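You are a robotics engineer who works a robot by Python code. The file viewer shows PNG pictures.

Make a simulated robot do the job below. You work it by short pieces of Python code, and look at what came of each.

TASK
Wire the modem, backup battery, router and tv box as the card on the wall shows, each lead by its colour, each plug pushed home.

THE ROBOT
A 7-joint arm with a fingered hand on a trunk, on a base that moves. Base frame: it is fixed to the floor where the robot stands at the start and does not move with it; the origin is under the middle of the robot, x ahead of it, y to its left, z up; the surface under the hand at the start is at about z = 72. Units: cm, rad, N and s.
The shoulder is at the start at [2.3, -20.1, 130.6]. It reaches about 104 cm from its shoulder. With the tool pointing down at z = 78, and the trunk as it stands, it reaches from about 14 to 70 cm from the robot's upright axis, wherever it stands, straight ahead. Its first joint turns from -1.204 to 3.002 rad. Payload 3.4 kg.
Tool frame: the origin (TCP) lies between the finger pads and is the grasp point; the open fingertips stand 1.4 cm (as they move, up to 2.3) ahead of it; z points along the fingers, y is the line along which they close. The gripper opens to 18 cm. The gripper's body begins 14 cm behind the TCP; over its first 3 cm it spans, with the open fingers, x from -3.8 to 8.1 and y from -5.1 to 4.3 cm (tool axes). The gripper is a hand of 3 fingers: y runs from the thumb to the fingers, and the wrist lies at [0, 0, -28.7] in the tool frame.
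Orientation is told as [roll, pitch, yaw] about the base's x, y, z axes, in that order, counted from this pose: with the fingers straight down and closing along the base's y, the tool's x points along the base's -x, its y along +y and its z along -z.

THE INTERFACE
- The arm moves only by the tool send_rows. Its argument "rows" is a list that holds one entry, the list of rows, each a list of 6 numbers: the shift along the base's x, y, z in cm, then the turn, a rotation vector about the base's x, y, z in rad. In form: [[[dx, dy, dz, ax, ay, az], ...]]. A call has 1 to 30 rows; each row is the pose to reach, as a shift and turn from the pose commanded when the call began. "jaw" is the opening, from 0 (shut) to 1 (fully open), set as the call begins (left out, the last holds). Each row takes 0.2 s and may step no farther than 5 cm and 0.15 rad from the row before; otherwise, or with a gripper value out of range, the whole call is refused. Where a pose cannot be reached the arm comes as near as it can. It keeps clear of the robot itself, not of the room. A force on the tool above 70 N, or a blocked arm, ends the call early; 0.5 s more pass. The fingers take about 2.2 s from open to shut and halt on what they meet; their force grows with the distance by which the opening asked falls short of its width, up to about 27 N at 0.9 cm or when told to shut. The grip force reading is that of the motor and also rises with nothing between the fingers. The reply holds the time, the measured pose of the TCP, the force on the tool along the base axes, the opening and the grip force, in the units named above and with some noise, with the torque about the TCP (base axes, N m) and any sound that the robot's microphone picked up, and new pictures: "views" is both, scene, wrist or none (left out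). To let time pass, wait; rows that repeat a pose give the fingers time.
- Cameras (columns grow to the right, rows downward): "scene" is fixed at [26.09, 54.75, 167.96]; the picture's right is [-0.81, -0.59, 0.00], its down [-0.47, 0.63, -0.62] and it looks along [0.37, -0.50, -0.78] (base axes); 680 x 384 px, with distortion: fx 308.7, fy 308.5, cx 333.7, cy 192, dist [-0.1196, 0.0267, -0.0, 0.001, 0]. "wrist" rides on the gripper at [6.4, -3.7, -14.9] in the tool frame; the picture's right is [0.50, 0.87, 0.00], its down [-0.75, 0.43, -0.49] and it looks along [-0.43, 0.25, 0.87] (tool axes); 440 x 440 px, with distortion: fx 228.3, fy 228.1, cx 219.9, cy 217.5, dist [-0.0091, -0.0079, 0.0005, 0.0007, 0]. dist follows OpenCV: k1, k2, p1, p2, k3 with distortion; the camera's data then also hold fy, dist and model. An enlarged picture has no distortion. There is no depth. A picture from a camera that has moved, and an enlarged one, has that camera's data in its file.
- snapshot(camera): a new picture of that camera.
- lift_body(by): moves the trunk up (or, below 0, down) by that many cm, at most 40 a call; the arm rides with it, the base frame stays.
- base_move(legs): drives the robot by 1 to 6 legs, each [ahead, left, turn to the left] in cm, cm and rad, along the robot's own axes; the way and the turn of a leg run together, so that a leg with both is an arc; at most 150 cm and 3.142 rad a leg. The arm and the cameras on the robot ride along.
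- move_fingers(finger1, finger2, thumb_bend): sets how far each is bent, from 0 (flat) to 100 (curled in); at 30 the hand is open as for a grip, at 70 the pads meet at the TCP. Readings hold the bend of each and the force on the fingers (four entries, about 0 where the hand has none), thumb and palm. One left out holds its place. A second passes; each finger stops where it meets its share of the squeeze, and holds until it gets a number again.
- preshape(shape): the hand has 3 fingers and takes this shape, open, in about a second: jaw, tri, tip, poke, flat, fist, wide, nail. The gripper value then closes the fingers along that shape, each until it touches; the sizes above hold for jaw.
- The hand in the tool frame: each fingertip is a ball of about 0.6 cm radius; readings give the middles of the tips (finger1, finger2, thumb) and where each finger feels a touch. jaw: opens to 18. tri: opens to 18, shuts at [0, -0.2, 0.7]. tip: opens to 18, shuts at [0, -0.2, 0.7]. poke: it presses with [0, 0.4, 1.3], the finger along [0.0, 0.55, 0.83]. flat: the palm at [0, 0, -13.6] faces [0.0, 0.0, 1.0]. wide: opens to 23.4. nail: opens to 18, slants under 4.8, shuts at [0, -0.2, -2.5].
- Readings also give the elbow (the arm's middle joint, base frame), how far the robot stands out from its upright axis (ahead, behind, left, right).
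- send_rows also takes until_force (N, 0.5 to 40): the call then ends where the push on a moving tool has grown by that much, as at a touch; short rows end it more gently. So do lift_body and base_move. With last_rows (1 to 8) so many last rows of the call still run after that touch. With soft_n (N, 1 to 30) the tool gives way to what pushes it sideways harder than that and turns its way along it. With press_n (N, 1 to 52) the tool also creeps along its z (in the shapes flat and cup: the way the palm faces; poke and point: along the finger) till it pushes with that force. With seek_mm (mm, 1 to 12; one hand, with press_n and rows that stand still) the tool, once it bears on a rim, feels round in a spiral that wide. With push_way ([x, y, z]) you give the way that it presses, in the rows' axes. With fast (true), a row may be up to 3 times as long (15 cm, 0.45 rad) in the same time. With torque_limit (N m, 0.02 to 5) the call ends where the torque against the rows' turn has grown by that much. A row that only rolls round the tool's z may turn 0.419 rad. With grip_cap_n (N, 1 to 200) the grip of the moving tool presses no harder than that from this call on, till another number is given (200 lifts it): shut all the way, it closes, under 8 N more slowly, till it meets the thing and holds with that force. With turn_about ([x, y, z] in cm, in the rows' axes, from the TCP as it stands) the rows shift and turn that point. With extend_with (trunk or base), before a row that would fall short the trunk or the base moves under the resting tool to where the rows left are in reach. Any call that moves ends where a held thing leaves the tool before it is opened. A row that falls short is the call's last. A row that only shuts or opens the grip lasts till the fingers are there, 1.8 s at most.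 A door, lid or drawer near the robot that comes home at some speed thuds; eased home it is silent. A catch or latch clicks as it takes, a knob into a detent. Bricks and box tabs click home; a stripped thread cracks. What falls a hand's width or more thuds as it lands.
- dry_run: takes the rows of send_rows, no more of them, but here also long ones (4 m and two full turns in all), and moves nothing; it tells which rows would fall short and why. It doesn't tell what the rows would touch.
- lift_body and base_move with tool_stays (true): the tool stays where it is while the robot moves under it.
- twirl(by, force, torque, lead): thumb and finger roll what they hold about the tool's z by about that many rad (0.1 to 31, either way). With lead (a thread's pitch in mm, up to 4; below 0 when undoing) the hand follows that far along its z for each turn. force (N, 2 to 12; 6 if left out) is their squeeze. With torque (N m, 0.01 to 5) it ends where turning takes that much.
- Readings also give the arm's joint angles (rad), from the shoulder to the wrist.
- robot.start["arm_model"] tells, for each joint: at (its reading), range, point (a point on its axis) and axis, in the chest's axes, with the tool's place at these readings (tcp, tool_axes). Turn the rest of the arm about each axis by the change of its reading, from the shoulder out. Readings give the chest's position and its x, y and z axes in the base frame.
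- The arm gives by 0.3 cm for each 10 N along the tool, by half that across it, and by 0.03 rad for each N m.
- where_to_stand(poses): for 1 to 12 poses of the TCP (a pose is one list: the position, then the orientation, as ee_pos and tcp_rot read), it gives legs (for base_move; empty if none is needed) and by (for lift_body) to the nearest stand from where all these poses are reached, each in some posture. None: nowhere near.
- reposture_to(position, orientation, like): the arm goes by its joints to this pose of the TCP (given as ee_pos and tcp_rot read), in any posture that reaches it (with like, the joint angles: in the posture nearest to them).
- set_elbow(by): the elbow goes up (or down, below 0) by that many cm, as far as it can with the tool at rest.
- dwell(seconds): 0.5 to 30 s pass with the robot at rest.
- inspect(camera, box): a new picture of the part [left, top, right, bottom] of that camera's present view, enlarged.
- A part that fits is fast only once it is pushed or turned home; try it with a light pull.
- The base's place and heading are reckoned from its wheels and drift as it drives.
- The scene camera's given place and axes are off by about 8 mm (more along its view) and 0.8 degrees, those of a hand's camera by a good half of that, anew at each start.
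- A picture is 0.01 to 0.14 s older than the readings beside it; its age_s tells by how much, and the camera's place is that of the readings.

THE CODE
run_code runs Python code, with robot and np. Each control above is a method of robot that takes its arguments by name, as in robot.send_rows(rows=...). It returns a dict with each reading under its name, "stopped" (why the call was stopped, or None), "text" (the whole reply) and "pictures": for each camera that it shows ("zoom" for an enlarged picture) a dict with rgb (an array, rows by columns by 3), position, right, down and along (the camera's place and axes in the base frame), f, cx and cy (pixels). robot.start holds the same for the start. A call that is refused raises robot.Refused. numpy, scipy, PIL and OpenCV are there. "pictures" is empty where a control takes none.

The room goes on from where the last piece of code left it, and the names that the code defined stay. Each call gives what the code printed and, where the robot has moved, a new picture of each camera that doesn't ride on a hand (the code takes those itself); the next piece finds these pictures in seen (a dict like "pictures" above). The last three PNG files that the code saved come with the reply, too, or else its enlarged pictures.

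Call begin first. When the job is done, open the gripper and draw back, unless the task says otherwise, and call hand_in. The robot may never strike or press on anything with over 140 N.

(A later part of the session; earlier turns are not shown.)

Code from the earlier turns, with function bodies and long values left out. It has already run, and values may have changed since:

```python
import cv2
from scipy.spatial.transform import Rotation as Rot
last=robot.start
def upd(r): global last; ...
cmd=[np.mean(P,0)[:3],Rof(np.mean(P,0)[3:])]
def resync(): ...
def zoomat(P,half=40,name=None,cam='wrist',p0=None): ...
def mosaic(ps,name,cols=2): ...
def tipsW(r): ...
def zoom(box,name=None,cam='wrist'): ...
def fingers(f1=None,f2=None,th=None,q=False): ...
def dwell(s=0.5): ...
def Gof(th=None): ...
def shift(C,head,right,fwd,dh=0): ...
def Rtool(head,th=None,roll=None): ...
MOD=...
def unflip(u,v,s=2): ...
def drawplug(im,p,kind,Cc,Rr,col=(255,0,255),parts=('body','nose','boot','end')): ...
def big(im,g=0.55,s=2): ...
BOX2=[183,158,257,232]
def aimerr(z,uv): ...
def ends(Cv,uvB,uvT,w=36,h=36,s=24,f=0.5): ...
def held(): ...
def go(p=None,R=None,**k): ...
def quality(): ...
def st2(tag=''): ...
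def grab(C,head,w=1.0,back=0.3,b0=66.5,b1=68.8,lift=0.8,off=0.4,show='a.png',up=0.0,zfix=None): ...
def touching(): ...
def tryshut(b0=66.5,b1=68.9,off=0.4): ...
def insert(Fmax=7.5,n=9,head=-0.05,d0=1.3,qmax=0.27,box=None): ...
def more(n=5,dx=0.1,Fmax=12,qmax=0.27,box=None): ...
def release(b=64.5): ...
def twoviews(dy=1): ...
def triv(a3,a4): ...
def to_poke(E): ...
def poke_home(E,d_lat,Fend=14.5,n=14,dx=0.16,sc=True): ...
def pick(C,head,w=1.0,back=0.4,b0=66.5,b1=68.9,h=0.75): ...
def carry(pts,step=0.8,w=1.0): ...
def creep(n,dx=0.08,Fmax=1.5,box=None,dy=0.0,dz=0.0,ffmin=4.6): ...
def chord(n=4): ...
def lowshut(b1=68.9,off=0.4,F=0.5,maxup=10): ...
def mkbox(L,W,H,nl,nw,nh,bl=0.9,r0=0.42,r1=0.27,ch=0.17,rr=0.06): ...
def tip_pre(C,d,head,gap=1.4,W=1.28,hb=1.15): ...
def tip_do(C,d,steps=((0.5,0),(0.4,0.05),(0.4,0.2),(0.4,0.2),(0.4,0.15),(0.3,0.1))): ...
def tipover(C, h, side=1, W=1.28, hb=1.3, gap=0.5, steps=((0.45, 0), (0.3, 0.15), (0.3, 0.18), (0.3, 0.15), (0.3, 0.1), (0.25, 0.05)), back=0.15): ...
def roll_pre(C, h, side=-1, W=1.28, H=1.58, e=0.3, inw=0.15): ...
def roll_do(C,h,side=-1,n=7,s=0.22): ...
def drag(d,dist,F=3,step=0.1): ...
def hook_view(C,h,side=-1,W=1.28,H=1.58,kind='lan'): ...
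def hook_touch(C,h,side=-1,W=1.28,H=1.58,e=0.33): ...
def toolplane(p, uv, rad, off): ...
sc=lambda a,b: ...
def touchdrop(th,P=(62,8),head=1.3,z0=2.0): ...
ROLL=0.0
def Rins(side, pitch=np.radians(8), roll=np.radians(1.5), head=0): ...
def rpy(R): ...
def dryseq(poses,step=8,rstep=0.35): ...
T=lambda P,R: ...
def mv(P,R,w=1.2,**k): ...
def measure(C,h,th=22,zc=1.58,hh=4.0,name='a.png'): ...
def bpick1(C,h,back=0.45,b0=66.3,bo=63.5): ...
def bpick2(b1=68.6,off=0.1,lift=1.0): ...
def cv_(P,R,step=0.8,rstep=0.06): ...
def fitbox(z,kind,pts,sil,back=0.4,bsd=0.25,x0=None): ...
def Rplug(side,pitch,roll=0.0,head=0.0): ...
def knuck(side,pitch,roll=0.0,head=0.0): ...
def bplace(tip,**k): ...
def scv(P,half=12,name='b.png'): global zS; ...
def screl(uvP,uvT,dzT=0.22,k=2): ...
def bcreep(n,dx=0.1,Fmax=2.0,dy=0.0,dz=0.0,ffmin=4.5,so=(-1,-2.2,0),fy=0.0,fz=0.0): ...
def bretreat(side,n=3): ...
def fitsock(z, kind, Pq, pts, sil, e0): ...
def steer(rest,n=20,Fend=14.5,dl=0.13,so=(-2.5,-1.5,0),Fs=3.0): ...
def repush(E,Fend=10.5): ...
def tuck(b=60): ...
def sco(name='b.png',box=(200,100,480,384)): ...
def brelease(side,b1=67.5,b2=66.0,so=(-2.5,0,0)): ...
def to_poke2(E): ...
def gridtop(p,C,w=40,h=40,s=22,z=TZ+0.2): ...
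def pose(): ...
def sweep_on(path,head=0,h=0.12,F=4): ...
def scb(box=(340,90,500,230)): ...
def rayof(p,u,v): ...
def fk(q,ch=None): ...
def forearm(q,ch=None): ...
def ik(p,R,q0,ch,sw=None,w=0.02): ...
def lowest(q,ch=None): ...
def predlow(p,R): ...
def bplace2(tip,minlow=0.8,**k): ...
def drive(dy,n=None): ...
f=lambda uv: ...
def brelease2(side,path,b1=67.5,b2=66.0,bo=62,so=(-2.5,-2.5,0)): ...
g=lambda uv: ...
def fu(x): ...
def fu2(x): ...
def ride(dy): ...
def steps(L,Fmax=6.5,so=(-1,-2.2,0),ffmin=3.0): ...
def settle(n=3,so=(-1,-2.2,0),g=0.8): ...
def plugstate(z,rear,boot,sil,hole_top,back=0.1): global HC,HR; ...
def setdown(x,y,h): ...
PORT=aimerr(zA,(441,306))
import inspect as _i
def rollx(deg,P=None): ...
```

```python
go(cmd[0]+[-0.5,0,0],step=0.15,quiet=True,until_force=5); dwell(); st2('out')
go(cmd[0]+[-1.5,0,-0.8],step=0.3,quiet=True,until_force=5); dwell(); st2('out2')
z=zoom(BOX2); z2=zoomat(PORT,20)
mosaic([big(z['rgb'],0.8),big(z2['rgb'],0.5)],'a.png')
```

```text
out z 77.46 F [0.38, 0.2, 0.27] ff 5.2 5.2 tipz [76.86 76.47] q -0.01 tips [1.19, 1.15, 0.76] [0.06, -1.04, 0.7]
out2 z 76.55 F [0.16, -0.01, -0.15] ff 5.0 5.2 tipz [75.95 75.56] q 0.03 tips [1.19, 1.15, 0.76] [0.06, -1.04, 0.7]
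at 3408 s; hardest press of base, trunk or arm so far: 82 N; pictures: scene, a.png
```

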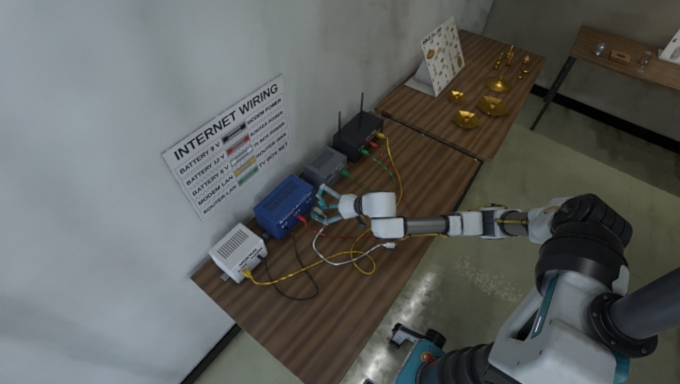

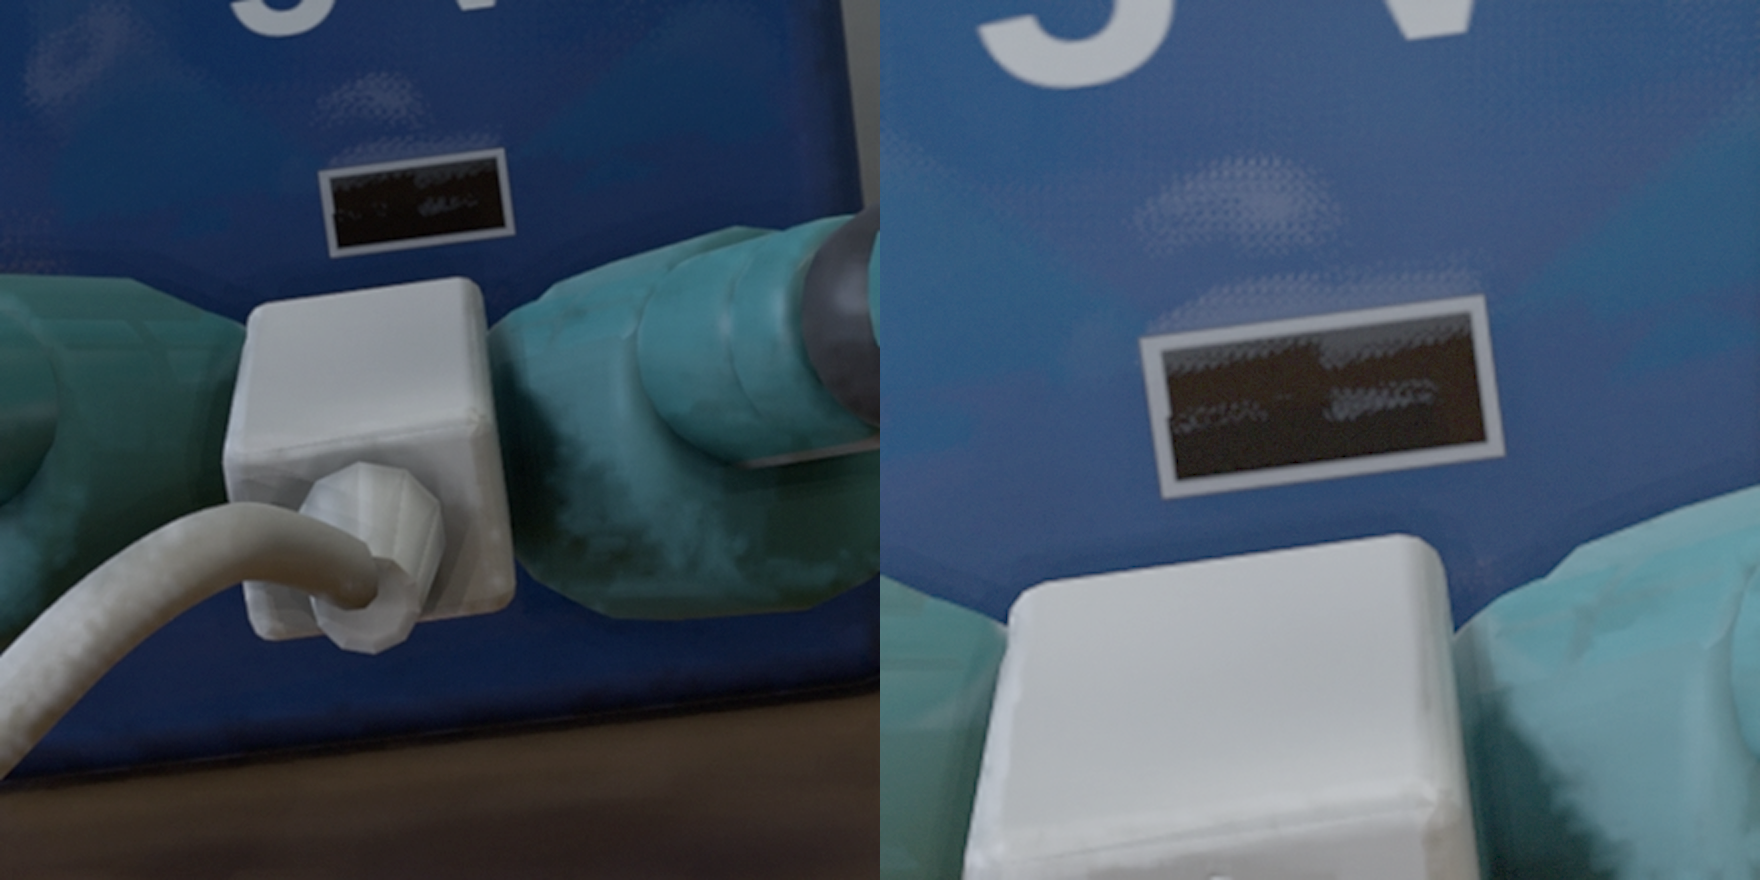

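```python
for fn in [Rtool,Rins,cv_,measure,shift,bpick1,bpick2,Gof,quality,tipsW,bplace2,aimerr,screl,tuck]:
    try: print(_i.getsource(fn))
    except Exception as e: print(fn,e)
print({k:{kk:(vv if np.isscalar(vv) else (np.min(vv,0).round(2).tolist(),np.max(vv,0).round(2).tolist())) for kk,vv in v.items()} for k,v in MOD.items()})
import types
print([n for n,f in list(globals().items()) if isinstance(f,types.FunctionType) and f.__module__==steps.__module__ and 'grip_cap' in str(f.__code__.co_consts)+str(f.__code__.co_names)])
```

```text
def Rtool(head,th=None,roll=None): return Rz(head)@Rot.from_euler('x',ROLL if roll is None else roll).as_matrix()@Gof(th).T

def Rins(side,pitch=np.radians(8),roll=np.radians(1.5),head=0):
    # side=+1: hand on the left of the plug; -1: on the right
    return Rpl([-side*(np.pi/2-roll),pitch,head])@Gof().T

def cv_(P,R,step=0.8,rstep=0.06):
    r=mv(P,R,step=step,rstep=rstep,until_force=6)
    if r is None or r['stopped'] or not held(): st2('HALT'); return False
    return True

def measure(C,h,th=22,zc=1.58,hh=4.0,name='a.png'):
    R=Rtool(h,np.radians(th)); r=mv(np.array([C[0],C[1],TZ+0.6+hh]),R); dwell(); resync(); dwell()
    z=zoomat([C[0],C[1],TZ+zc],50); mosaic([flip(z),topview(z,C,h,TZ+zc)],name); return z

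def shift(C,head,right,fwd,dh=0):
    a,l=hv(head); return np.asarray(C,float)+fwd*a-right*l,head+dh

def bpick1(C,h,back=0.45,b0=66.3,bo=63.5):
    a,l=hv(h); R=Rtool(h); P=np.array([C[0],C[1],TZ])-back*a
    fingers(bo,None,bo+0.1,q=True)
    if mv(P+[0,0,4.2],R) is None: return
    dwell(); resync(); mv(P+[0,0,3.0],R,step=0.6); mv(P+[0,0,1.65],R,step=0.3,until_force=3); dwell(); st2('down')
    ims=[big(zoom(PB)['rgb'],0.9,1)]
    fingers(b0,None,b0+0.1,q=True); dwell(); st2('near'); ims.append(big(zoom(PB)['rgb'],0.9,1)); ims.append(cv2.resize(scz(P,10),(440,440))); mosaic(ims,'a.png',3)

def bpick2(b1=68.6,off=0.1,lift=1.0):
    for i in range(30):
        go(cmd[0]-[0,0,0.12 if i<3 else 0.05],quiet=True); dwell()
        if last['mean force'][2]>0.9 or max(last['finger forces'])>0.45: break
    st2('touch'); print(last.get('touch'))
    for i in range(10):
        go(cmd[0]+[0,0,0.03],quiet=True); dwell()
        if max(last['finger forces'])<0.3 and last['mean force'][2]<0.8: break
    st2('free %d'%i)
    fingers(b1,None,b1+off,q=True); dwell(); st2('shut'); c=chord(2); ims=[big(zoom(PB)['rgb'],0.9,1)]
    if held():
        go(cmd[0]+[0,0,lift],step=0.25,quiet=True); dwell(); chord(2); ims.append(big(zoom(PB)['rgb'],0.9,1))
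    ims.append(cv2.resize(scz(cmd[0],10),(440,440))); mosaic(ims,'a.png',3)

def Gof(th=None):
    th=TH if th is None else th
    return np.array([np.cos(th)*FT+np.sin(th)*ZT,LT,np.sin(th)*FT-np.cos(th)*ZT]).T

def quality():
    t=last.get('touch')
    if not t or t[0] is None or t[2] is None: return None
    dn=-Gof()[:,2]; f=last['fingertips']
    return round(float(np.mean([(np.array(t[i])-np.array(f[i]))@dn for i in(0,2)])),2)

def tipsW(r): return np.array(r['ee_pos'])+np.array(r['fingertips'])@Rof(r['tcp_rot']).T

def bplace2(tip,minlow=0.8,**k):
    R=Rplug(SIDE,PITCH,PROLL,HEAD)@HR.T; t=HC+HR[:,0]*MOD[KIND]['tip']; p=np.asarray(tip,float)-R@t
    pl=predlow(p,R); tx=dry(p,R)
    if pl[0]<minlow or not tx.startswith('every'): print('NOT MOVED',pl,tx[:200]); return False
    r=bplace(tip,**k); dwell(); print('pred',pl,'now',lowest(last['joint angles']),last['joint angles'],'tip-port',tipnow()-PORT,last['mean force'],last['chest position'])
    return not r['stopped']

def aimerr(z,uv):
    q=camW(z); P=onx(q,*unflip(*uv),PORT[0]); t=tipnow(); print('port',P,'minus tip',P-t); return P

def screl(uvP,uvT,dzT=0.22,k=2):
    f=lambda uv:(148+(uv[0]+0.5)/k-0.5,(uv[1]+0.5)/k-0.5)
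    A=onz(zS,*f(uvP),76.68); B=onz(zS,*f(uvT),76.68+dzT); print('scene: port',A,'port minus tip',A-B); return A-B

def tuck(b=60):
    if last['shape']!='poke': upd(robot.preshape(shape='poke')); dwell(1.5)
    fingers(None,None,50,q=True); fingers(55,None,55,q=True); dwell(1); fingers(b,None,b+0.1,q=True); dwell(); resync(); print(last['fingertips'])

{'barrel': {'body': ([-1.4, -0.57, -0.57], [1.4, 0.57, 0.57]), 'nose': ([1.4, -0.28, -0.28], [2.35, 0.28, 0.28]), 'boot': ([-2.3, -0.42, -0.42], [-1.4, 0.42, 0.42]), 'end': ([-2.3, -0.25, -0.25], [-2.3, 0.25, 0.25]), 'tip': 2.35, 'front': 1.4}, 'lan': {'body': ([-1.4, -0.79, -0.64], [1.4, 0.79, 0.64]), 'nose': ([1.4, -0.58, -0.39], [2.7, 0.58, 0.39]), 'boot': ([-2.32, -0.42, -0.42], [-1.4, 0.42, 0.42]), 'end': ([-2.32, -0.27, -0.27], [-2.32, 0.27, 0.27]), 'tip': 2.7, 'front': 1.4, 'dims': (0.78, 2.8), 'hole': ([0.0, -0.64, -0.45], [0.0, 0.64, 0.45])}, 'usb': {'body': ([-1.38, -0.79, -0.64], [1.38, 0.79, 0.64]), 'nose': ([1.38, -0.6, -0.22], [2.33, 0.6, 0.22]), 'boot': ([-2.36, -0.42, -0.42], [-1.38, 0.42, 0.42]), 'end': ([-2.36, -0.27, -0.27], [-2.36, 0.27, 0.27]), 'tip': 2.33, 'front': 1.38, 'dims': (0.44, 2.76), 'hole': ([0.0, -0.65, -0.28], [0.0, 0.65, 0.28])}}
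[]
at 3408 s; hardest press of base, trunk or arm so far: 82 N; pictures: none, as the robot has not moved
```

```python
ok=cv_(np.array([65.5,6.5,76.3]),Rtool(0),step=0.5,rstep=0.04)
ok=ok and cv_(np.array([63.0,4.5,75.0]),Rtool(0),step=0.5)
ok=ok and cv_(np.array([63.0,4.5,74.0]),Rtool(0),step=0.3)
dwell(); st2('low'); print(lowest(last['joint angles']), ROLL)
z=zoom(BOX2); mosaic([big(z['rgb'],0.8),cv2.resize(scv(cmd[0]+[0,-2.2,-1],8,None),(880,880))],'a.png')
```

```text
low z 75.01 F [-0.07, 0.19, -0.17] ff 5.1 5.2 tipz [74.18 74.12] q -0.02 tips [1.19, 1.15, 0.76] [0.06, -1.04, 0.7]
12.0 0.0
at 3414 s; hardest press of base, trunk or arm so far: 82 N; pictures: scene, a.png
```

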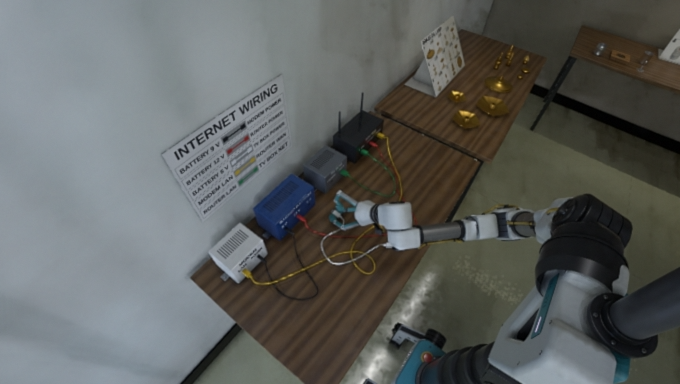

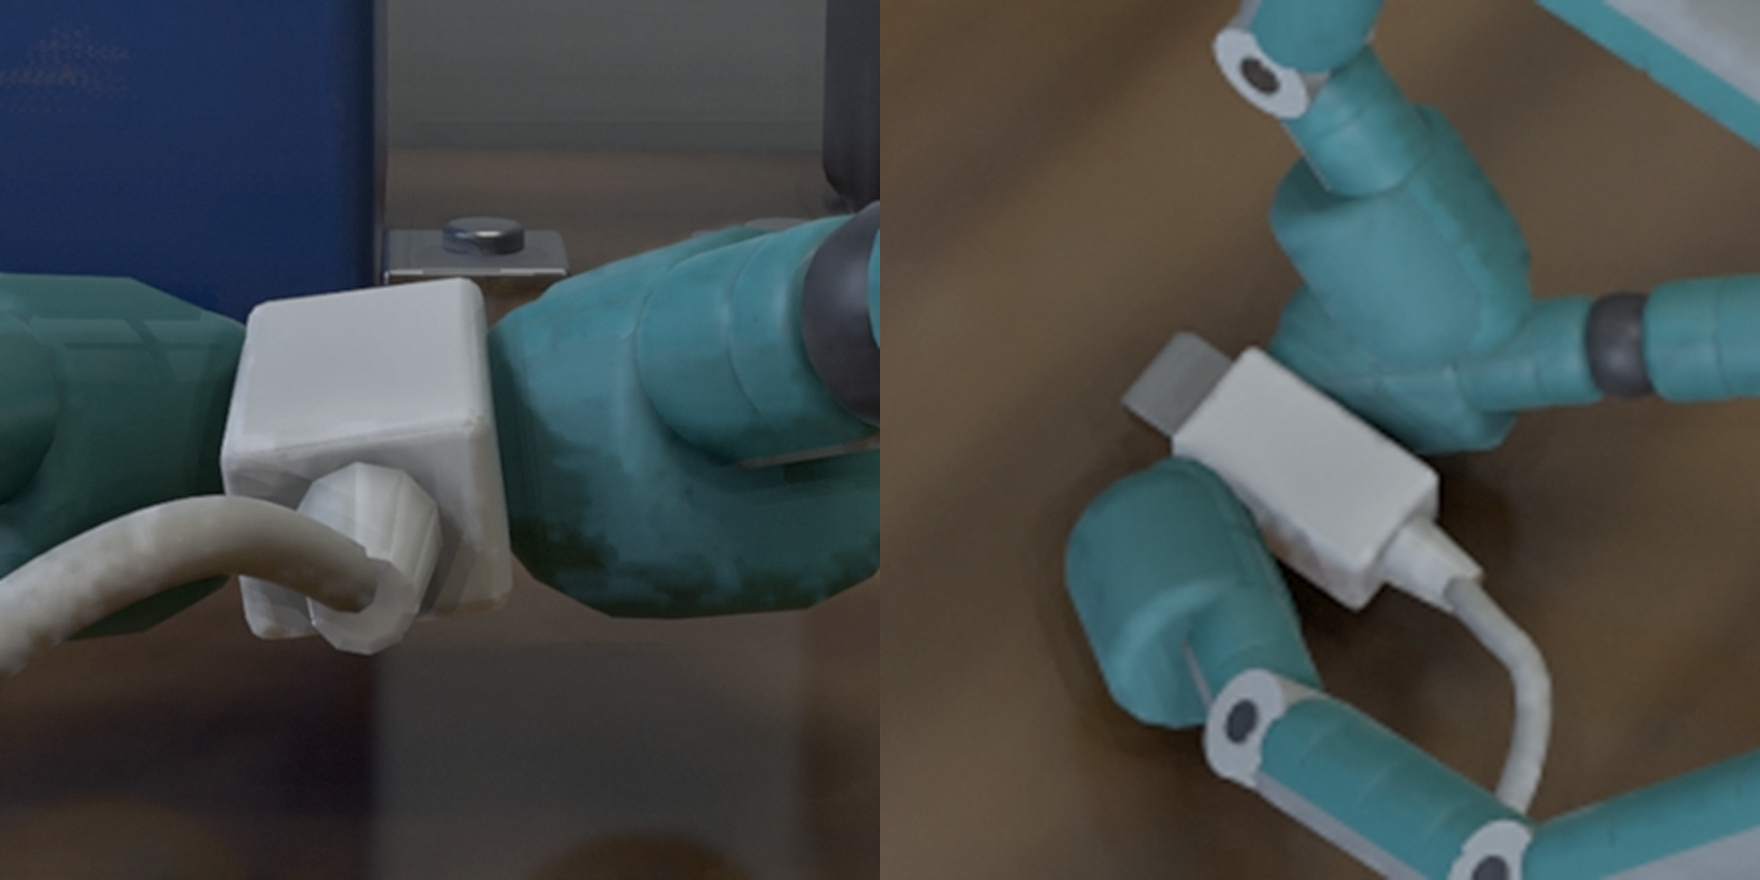

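```python
go(cmd[0]-[0,0,0.9],step=0.2,quiet=True,until_force=3); dwell(); st2('a')
for i in range(8):
    go(cmd[0]-[0,0,0.06],quiet=True); dwell(); st2(str(i))
    if last['mean force'][2]>0.7: break
print(last.get('touch'))
r=upd(robot.send_rows(rows=[[[0,0,0,0,0,0]]],grip_cap_n=200)); print(r['text'])
z=zoom(BOX2); mosaic([big(z['rgb'],0.8),cv2.resize(scv(cmd[0]+[0,-2.2,-1],8,None),(880,880))],'a.png')
```

```text
a z 74.11 F [-0.04, -0.19, -0.2] ff 5.1 5.1 tipz [73.28 73.22] q -0.03 tips [1.19, 1.15, 0.76] [0.06, -1.04, 0.7]
0 z 74.05 F [0.25, -0.06, -0.18] ff 5.2 5.2 tipz [73.22 73.16] q 0.0 tips [1.19, 1.15, 0.76] [0.06, -1.04, 0.7]
1 z 74.05 F [0.48, -0.18, 0.56] ff 5.1 5.1 tipz [73.22 73.16] q 0.0 tips [1.19, 1.15, 0.76] [0.06, -1.04, 0.7]
2 z 73.97 F [0.2, -0.38, 0.21] ff 5.1 5.1 tipz [73.14 73.08] q -0.05 tips [1.19, 1.15, 0.76] [0.06, -1.04, 0.7]
3 z 73.91 F [0.29, -0.05, -0.27] ff 5.1 5.0 tipz [73.08 73.02] q 0.04 tips [1.19, 1.15, 0.76] [0.06, -1.04, 0.7]
4 z 73.81 F [0.14, 0.06, -0.16] ff 5.1 5.1 tipz [72.98 72.92] q -0.0 tips [1.19, 1.15, 0.76] [0.06, -1.04, 0.7]
5 z 73.75 F [0.32, 0.49, 0.18] ff 5.2 5.2 tipz [72.92 72.86] q 0.01 tips [1.19, 1.15, 0.76] [0.06, -1.04, 0.7]
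6 z 73.78 F [-0.07, 0.0, -0.01] ff 5.1 5.1 tipz [72.95 72.89] q -0.03 tips [1.19, 1.15, 0.76] [0.06, -1.04, 0.7]
7 z 73.74 F [0.1, 0.11, 0.12] ff 5.0 5.0 tipz [72.91 72.85] q 0.02 tips [1.19, 1.15, 0.76] [0.06, -1.04, 0.7]
[[0.97, 0.74, 0.81], None, [0.21, -0.76, 0.7]]
time_s: 3424.1
ee_pos: [62.93, 4.55, 73.85]
tcp_rot: [0.554, -0.74, -0.741]
force: [-0.3, 0.4, 1.0]
mean force: [0.07, 0.57, 1.34]
wrist_torque: [-0.02, -0.01, 0.04]
gripper_width: 0.99
gripper_force: 4.5
shape: fingers
bend: [67.0, 74.0, 69.0]
finger forces: [4.6, 0.1, 0.0, 0.0, 5.1, 0.0]
fingertips: [[0.98, 0.94, 0.76], [-1.39, 0.73, -4.56], [0.06, -1.26, 0.96]]
touch: [[0.75, 0.55, 0.8], -, [0.16, -0.99, 0.91]]
joint angles: [0.232, 0.602, -0.742, 1.932, -0.154, -1.04, -0.065]
elbow: [10.91, -15.89, 88.58]
joints allow a turn about the tool's z of: [2.269, -4.189]
trunk travel left (down, up): [-31.5, 22.8]
robot x, y, heading: [-0.29, 24.45, -0.008]
stands out: [64.9, 28.5, 25.3, 48.8]
chest position: [1.63, 23.85, 120.84]
chest axes: [[0.9981, -0.0051, -0.0621], [0.0054, 1.0, 0.0038], [0.0621, -0.0041, 0.9981]]
hardest press of base, trunk or arm so far: 82 N
stops so far: 2
stopped in row 1: the held thing left the tool; the commanded pose is now the measured one
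at 3424 s; hardest press of base, trunk or arm so far: 82 N; pictures: scene, a.png
```

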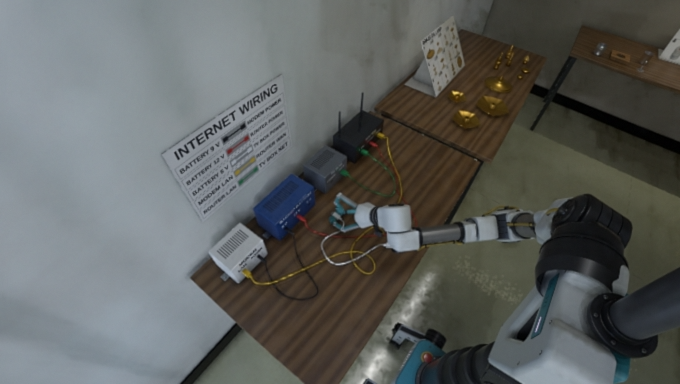

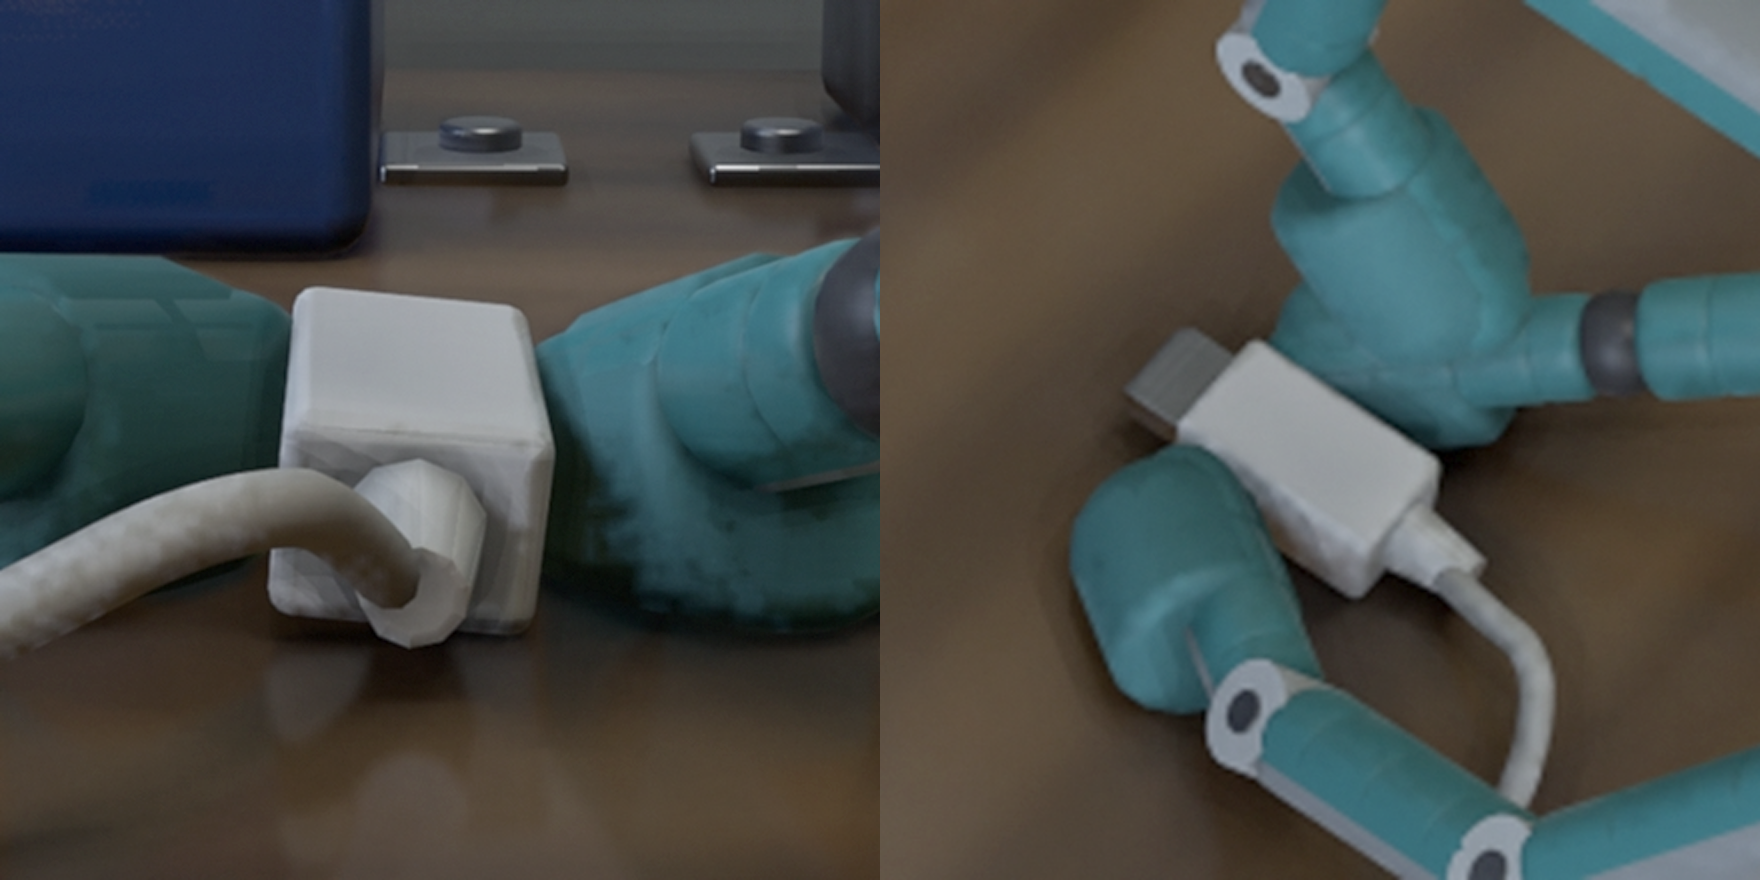

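```python
resync(); go(cmd[0]+[0,0,0.3],step=0.15,quiet=True)
for i in range(4):
    dwell(); st2(str(i)); print(last['bend'],last['gripper_force'])
z=zoom(BOX2); mosaic([big(z['rgb'],0.8),cv2.resize(scv(cmd[0]+[0,-2.2,-1],8,None),(880,880))],'a.png')
```

```text
0 z 74.15 F [-0.02, 0.15, 0.11] ff 1.8 1.9 tipz [73.39 72.89] q -0.03 tips [0.92, 0.75, 0.7] [0.02, -1.82, 0.85]
[68.0, 74.0, 66.0] 1.6
1 z 74.15 F [-0.05, 0.2, -0.02] ff 1.8 1.8 tipz [73.39 72.89] q 0.05 tips [0.92, 0.75, 0.7] [0.02, -1.82, 0.85]
[68.0, 74.0, 66.0] 2.0
2 z 74.15 F [0.24, 0.16, 0.22] ff 1.8 1.8 tipz [73.39 72.89] q -0.06 tips [0.92, 0.75, 0.7] [0.02, -1.82, 0.85]
[68.0, 74.0, 66.0] 1.9
3 z 74.15 F [-0.28, 0.08, 0.1] ff 1.8 1.8 tipz [73.39 72.89] q -0.02 tips [0.92, 0.75, 0.7] [0.02, -1.82, 0.85]
[68.0, 74.0, 66.0] 1.4
at 3427 s; hardest press of base, trunk or arm so far: 82 N; pictures: scene, a.png
```

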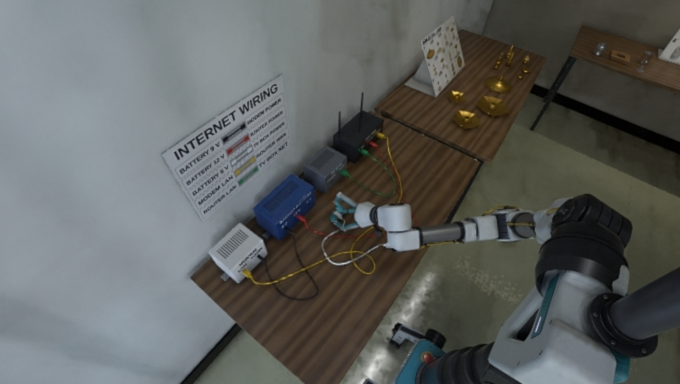

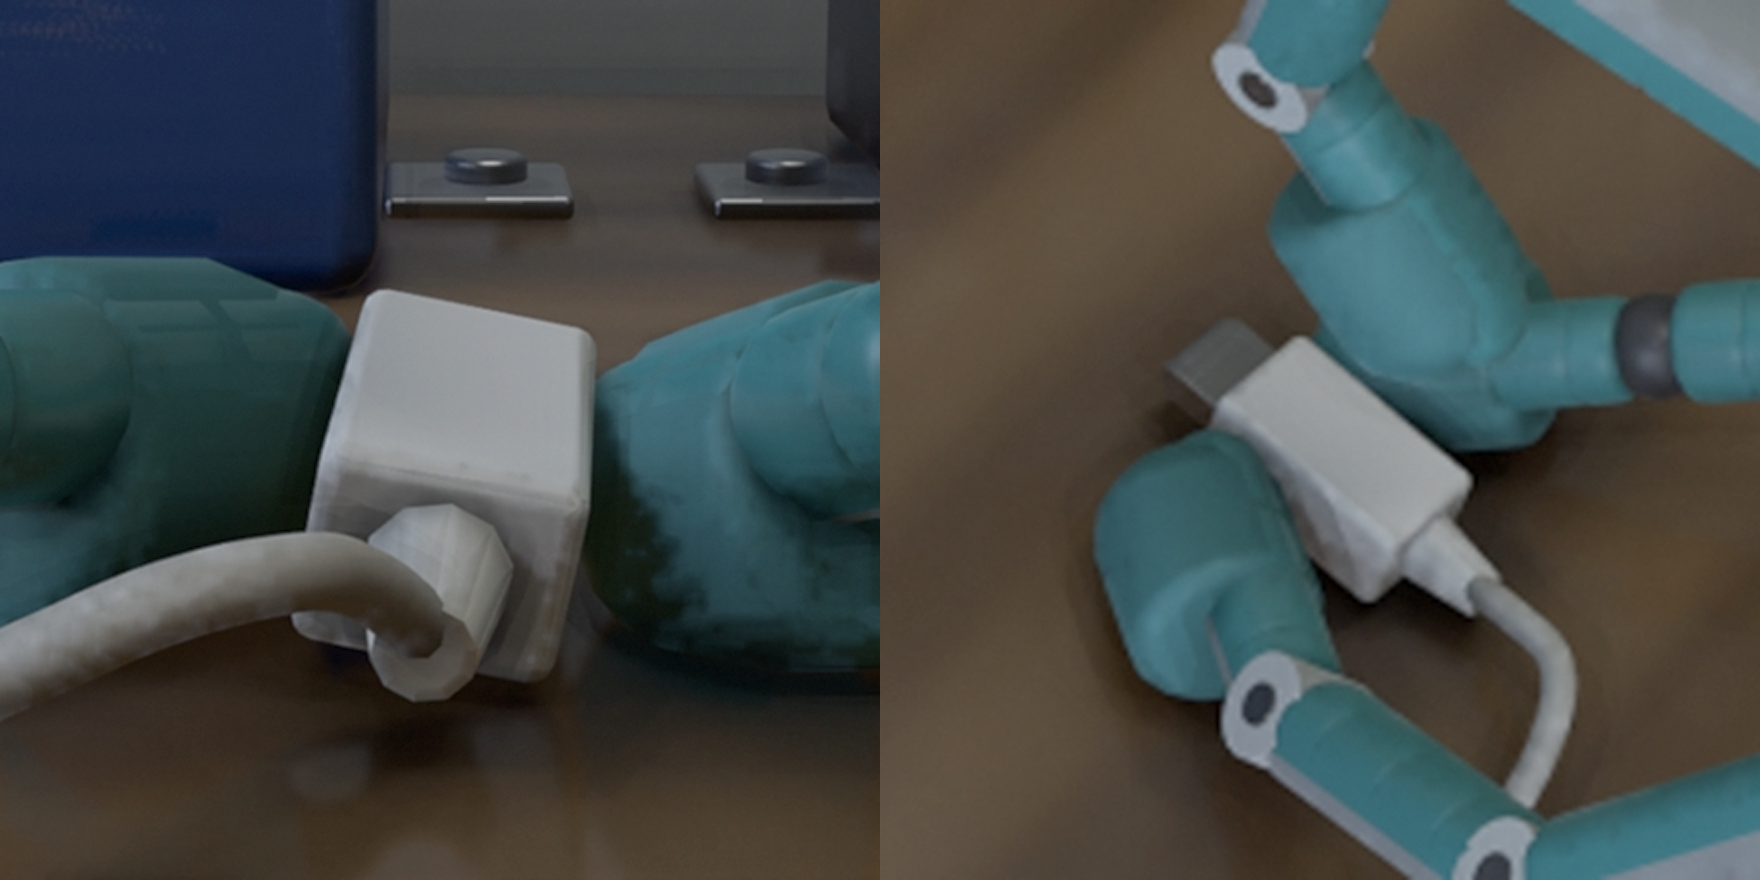

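```python
fingers(65.75,None,65.85); dwell(); st2('open')
z=zoom(BOX2); mosaic([big(z['rgb'],0.8),cv2.resize(scv(cmd[0]+[0,-2.2,-1],8,None),(880,880))],'a.png')
```

```text
tips [[1.64, 1.01, 0.7], [-1.39, 0.73, -4.56], [-0.03, -1.7, 0.7]] bend [65.0, 74.0, 65.0] ff [0.1, 0.0, 0.1, 0.0, 0.0, 0.0] F [-0.5, -0.2, 0.1] None
open z 74.15 F [0.06, 0.13, 0.11] ff 0.0 0.1 tipz [73.03 73.06] q None tips [1.52, 0.86, 0.69] [-0.03, -1.7, 0.7]
at 3429 s; hardest press of base, trunk or arm so far: 82 N; pictures: scene, a.png
```

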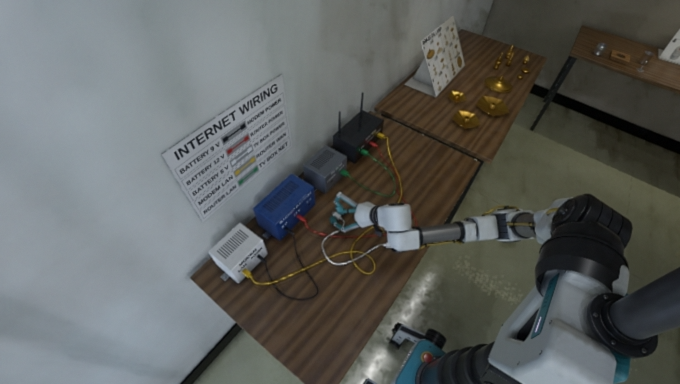

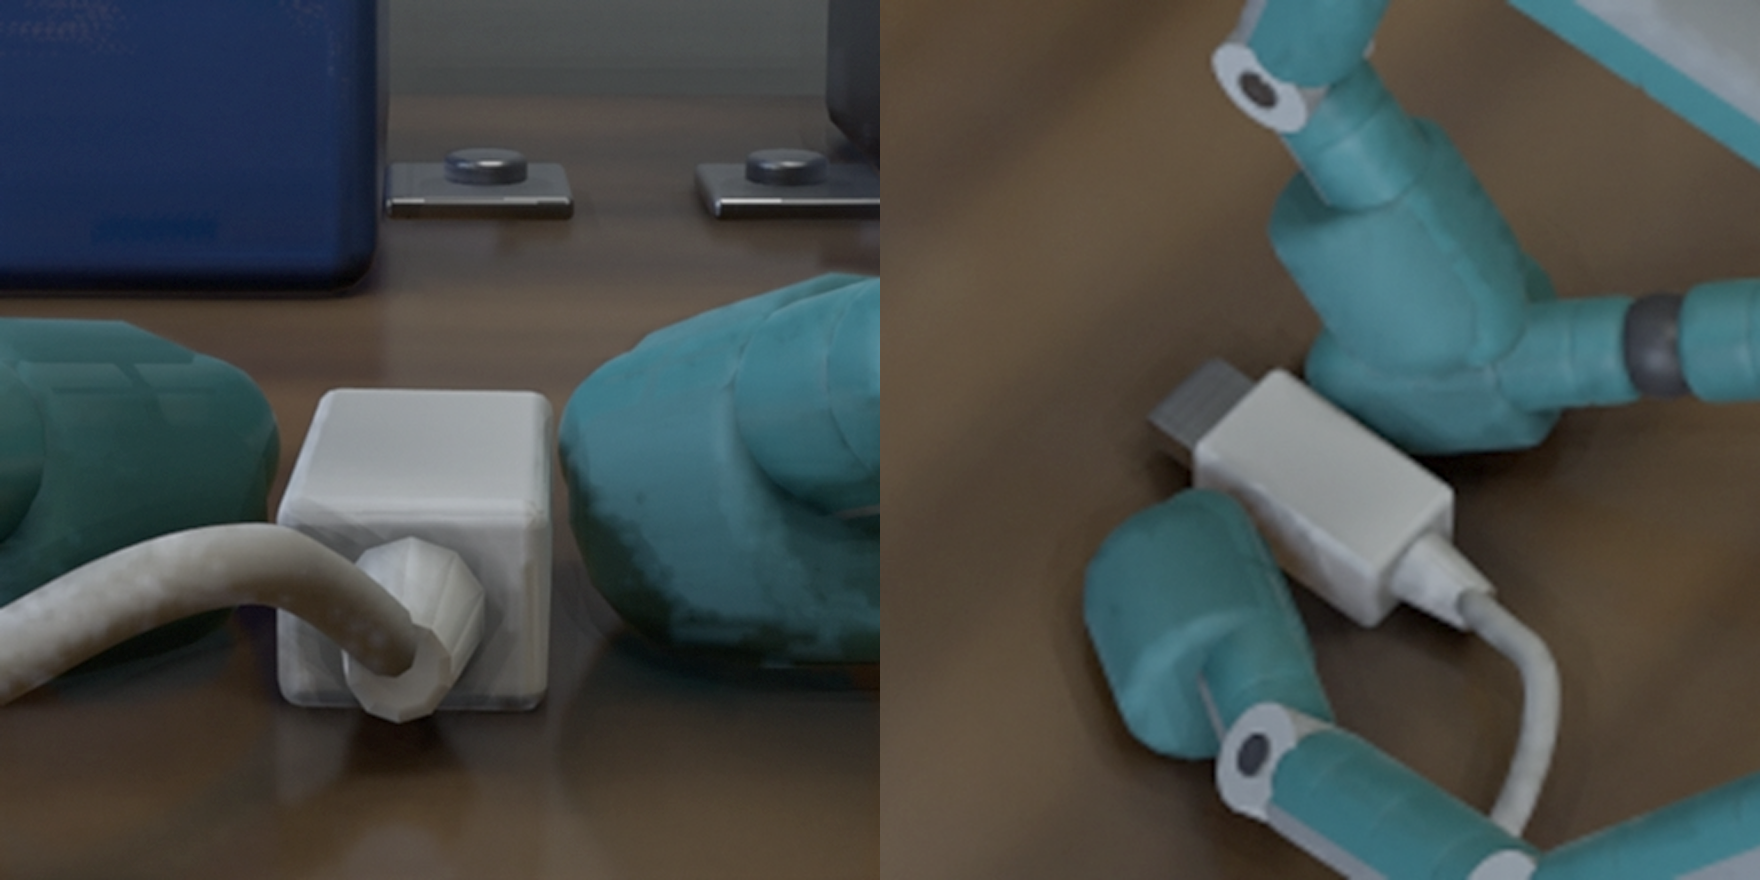

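```python
resync(); go(cmd[0]+[-0.25,0,-0.1],step=0.1,quiet=True); dwell(); st2('a')
for i in range(5):
    if tipsW(last)[[0,2],2].min()<72.87 or max(last['finger forces'])>0.4 or last['mean force'][2]>0.8: break
    go(cmd[0]-[0,0,0.04],quiet=True); dwell(); st2(str(i))
fingers(68.0,None,68.05)
for i in range(3): dwell(); st2('shut'); print(last['bend'],last['gripper_force'],last.get('touch'))
z=zoom(BOX2); mosaic([big(z['rgb'],0.8),cv2.resize(scv(cmd[0]+[0,-2.2,-1],8,None),(880,880))],'a.png')
```

```text
a z 74.03 F [-0.15, 0.17, 0.3] ff 0.0 0.0 tipz [72.91 72.95] q None tips [1.52, 0.86, 0.69] [-0.03, -1.7, 0.7]
0 z 73.89 F [0.21, -0.04, 0.19] ff 0.1 0.0 tipz [72.77 72.81] q None tips [1.52, 0.86, 0.69] [-0.03, -1.7, 0.7]
tips [[0.91, 1.0, 0.84], [-1.39, 0.73, -4.56], [-0.05, -1.23, 0.73]] bend [67.0, 74.0, 68.0] ff [10.9, 0.0, 0.1, 0.1, 10.9, 0.1] F [0.4, 1.0, -0.1] None
shut z 73.88 F [-0.03, 0.29, 0.47] ff 11.3 11.2 tipz [73.13 72.97] q 0.02 tips [0.91, 1.0, 0.84] [0.01, -1.18, 0.7]
[67.0, 74.0, 67.0] 11.4 [[0.82, 0.49, 0.71], None, [0.11, -0.91, 0.73]]
shut z 73.88 F [0.24, -0.3, 0.07] ff 11.3 11.2 tipz [73.13 72.97] q 0.06 tips [0.91, 1.0, 0.84] [0.01, -1.18, 0.7]
[67.0, 74.0, 67.0] 11.2 [[0.75, 0.46, 0.81], None, [0.09, -0.89, 0.85]]
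shut z 73.88 F [0.08, 0.13, -0.33] ff 11.1 11.3 tipz [73.13 72.97] q 0.03 tips [0.91, 1.0, 0.84] [0.01, -1.18, 0.7]
[67.0, 74.0, 67.0] 11.3 [[0.8, 0.53, 0.81], None, [0.05, -0.89, 0.79]]
at 3434 s; hardest press of base, trunk or arm so far: 82 N; pictures: scene, a.png
```

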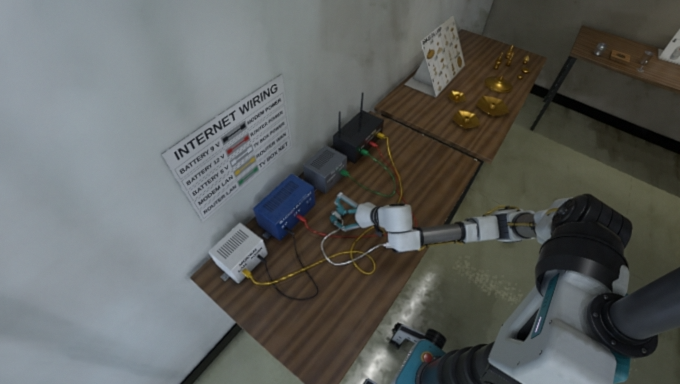

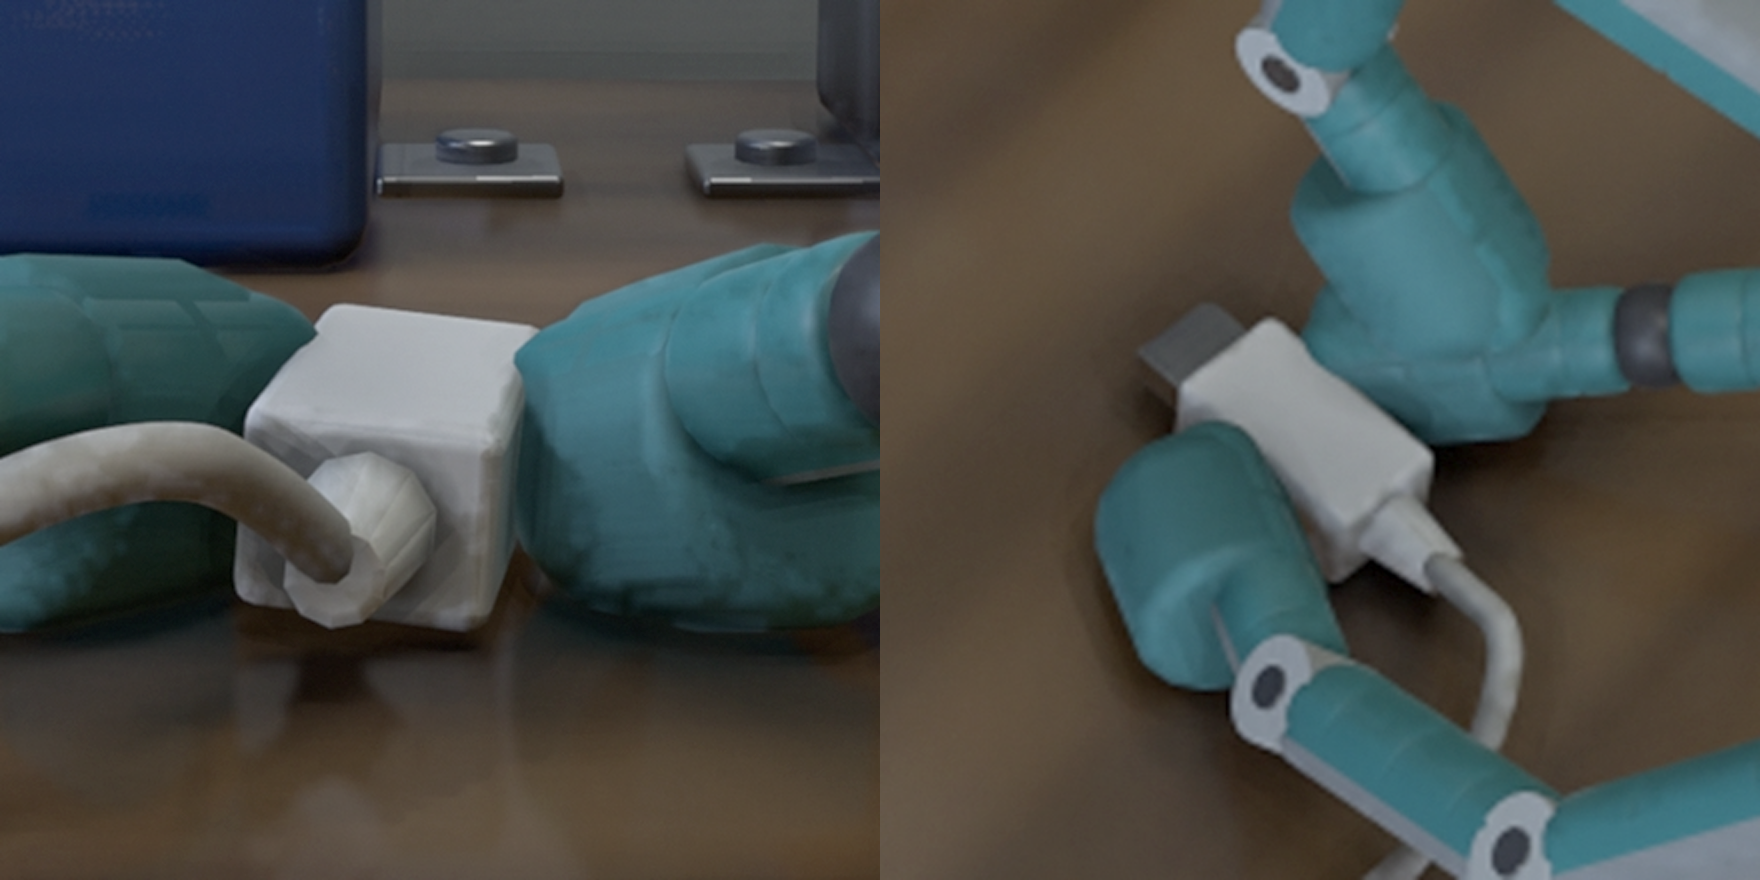

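```python
go(cmd[0]+[0,0,1.5],step=0.25,quiet=True)
for i in range(3): dwell(1); st2('up'); print(last['bend'],last['gripper_force'],last.get('touch'))
zH=zoom(BOX2); im=big(zH['rgb'],0.8); 
sc=cv2.resize(scv(cmd[0]+[0,-2.2,-1],8,None),(880,880))
mosaic([im,sc],'a.png'); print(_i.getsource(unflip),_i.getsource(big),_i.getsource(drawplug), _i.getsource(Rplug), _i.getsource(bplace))
```

```text
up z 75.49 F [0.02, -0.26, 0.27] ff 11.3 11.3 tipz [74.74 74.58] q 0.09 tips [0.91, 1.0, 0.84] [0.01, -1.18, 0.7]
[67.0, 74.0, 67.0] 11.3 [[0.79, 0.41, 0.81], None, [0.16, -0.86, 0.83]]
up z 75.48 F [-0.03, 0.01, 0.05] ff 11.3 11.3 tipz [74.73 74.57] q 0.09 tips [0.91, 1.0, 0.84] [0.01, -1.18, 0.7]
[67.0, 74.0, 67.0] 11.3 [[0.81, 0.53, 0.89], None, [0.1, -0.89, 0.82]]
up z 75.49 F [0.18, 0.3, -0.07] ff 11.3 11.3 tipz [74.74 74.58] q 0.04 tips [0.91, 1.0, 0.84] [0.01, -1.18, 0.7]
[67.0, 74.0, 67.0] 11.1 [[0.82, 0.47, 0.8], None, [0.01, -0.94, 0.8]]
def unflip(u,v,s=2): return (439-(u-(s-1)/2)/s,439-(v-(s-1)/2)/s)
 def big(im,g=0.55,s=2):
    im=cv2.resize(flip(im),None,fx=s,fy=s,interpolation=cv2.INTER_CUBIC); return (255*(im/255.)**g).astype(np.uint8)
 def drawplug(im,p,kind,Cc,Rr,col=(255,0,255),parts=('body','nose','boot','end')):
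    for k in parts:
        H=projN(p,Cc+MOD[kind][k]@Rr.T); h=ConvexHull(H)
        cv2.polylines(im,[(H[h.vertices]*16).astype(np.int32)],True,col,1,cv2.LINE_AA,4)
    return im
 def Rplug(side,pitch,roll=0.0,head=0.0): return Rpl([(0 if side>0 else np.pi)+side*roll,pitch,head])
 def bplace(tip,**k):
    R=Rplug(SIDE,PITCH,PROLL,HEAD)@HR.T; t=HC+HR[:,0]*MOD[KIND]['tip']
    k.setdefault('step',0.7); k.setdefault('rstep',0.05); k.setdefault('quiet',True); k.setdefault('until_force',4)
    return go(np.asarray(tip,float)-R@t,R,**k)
at 3438 s; hardest press of base, trunk or arm so far: 82 N; pictures: scene, a.png
```

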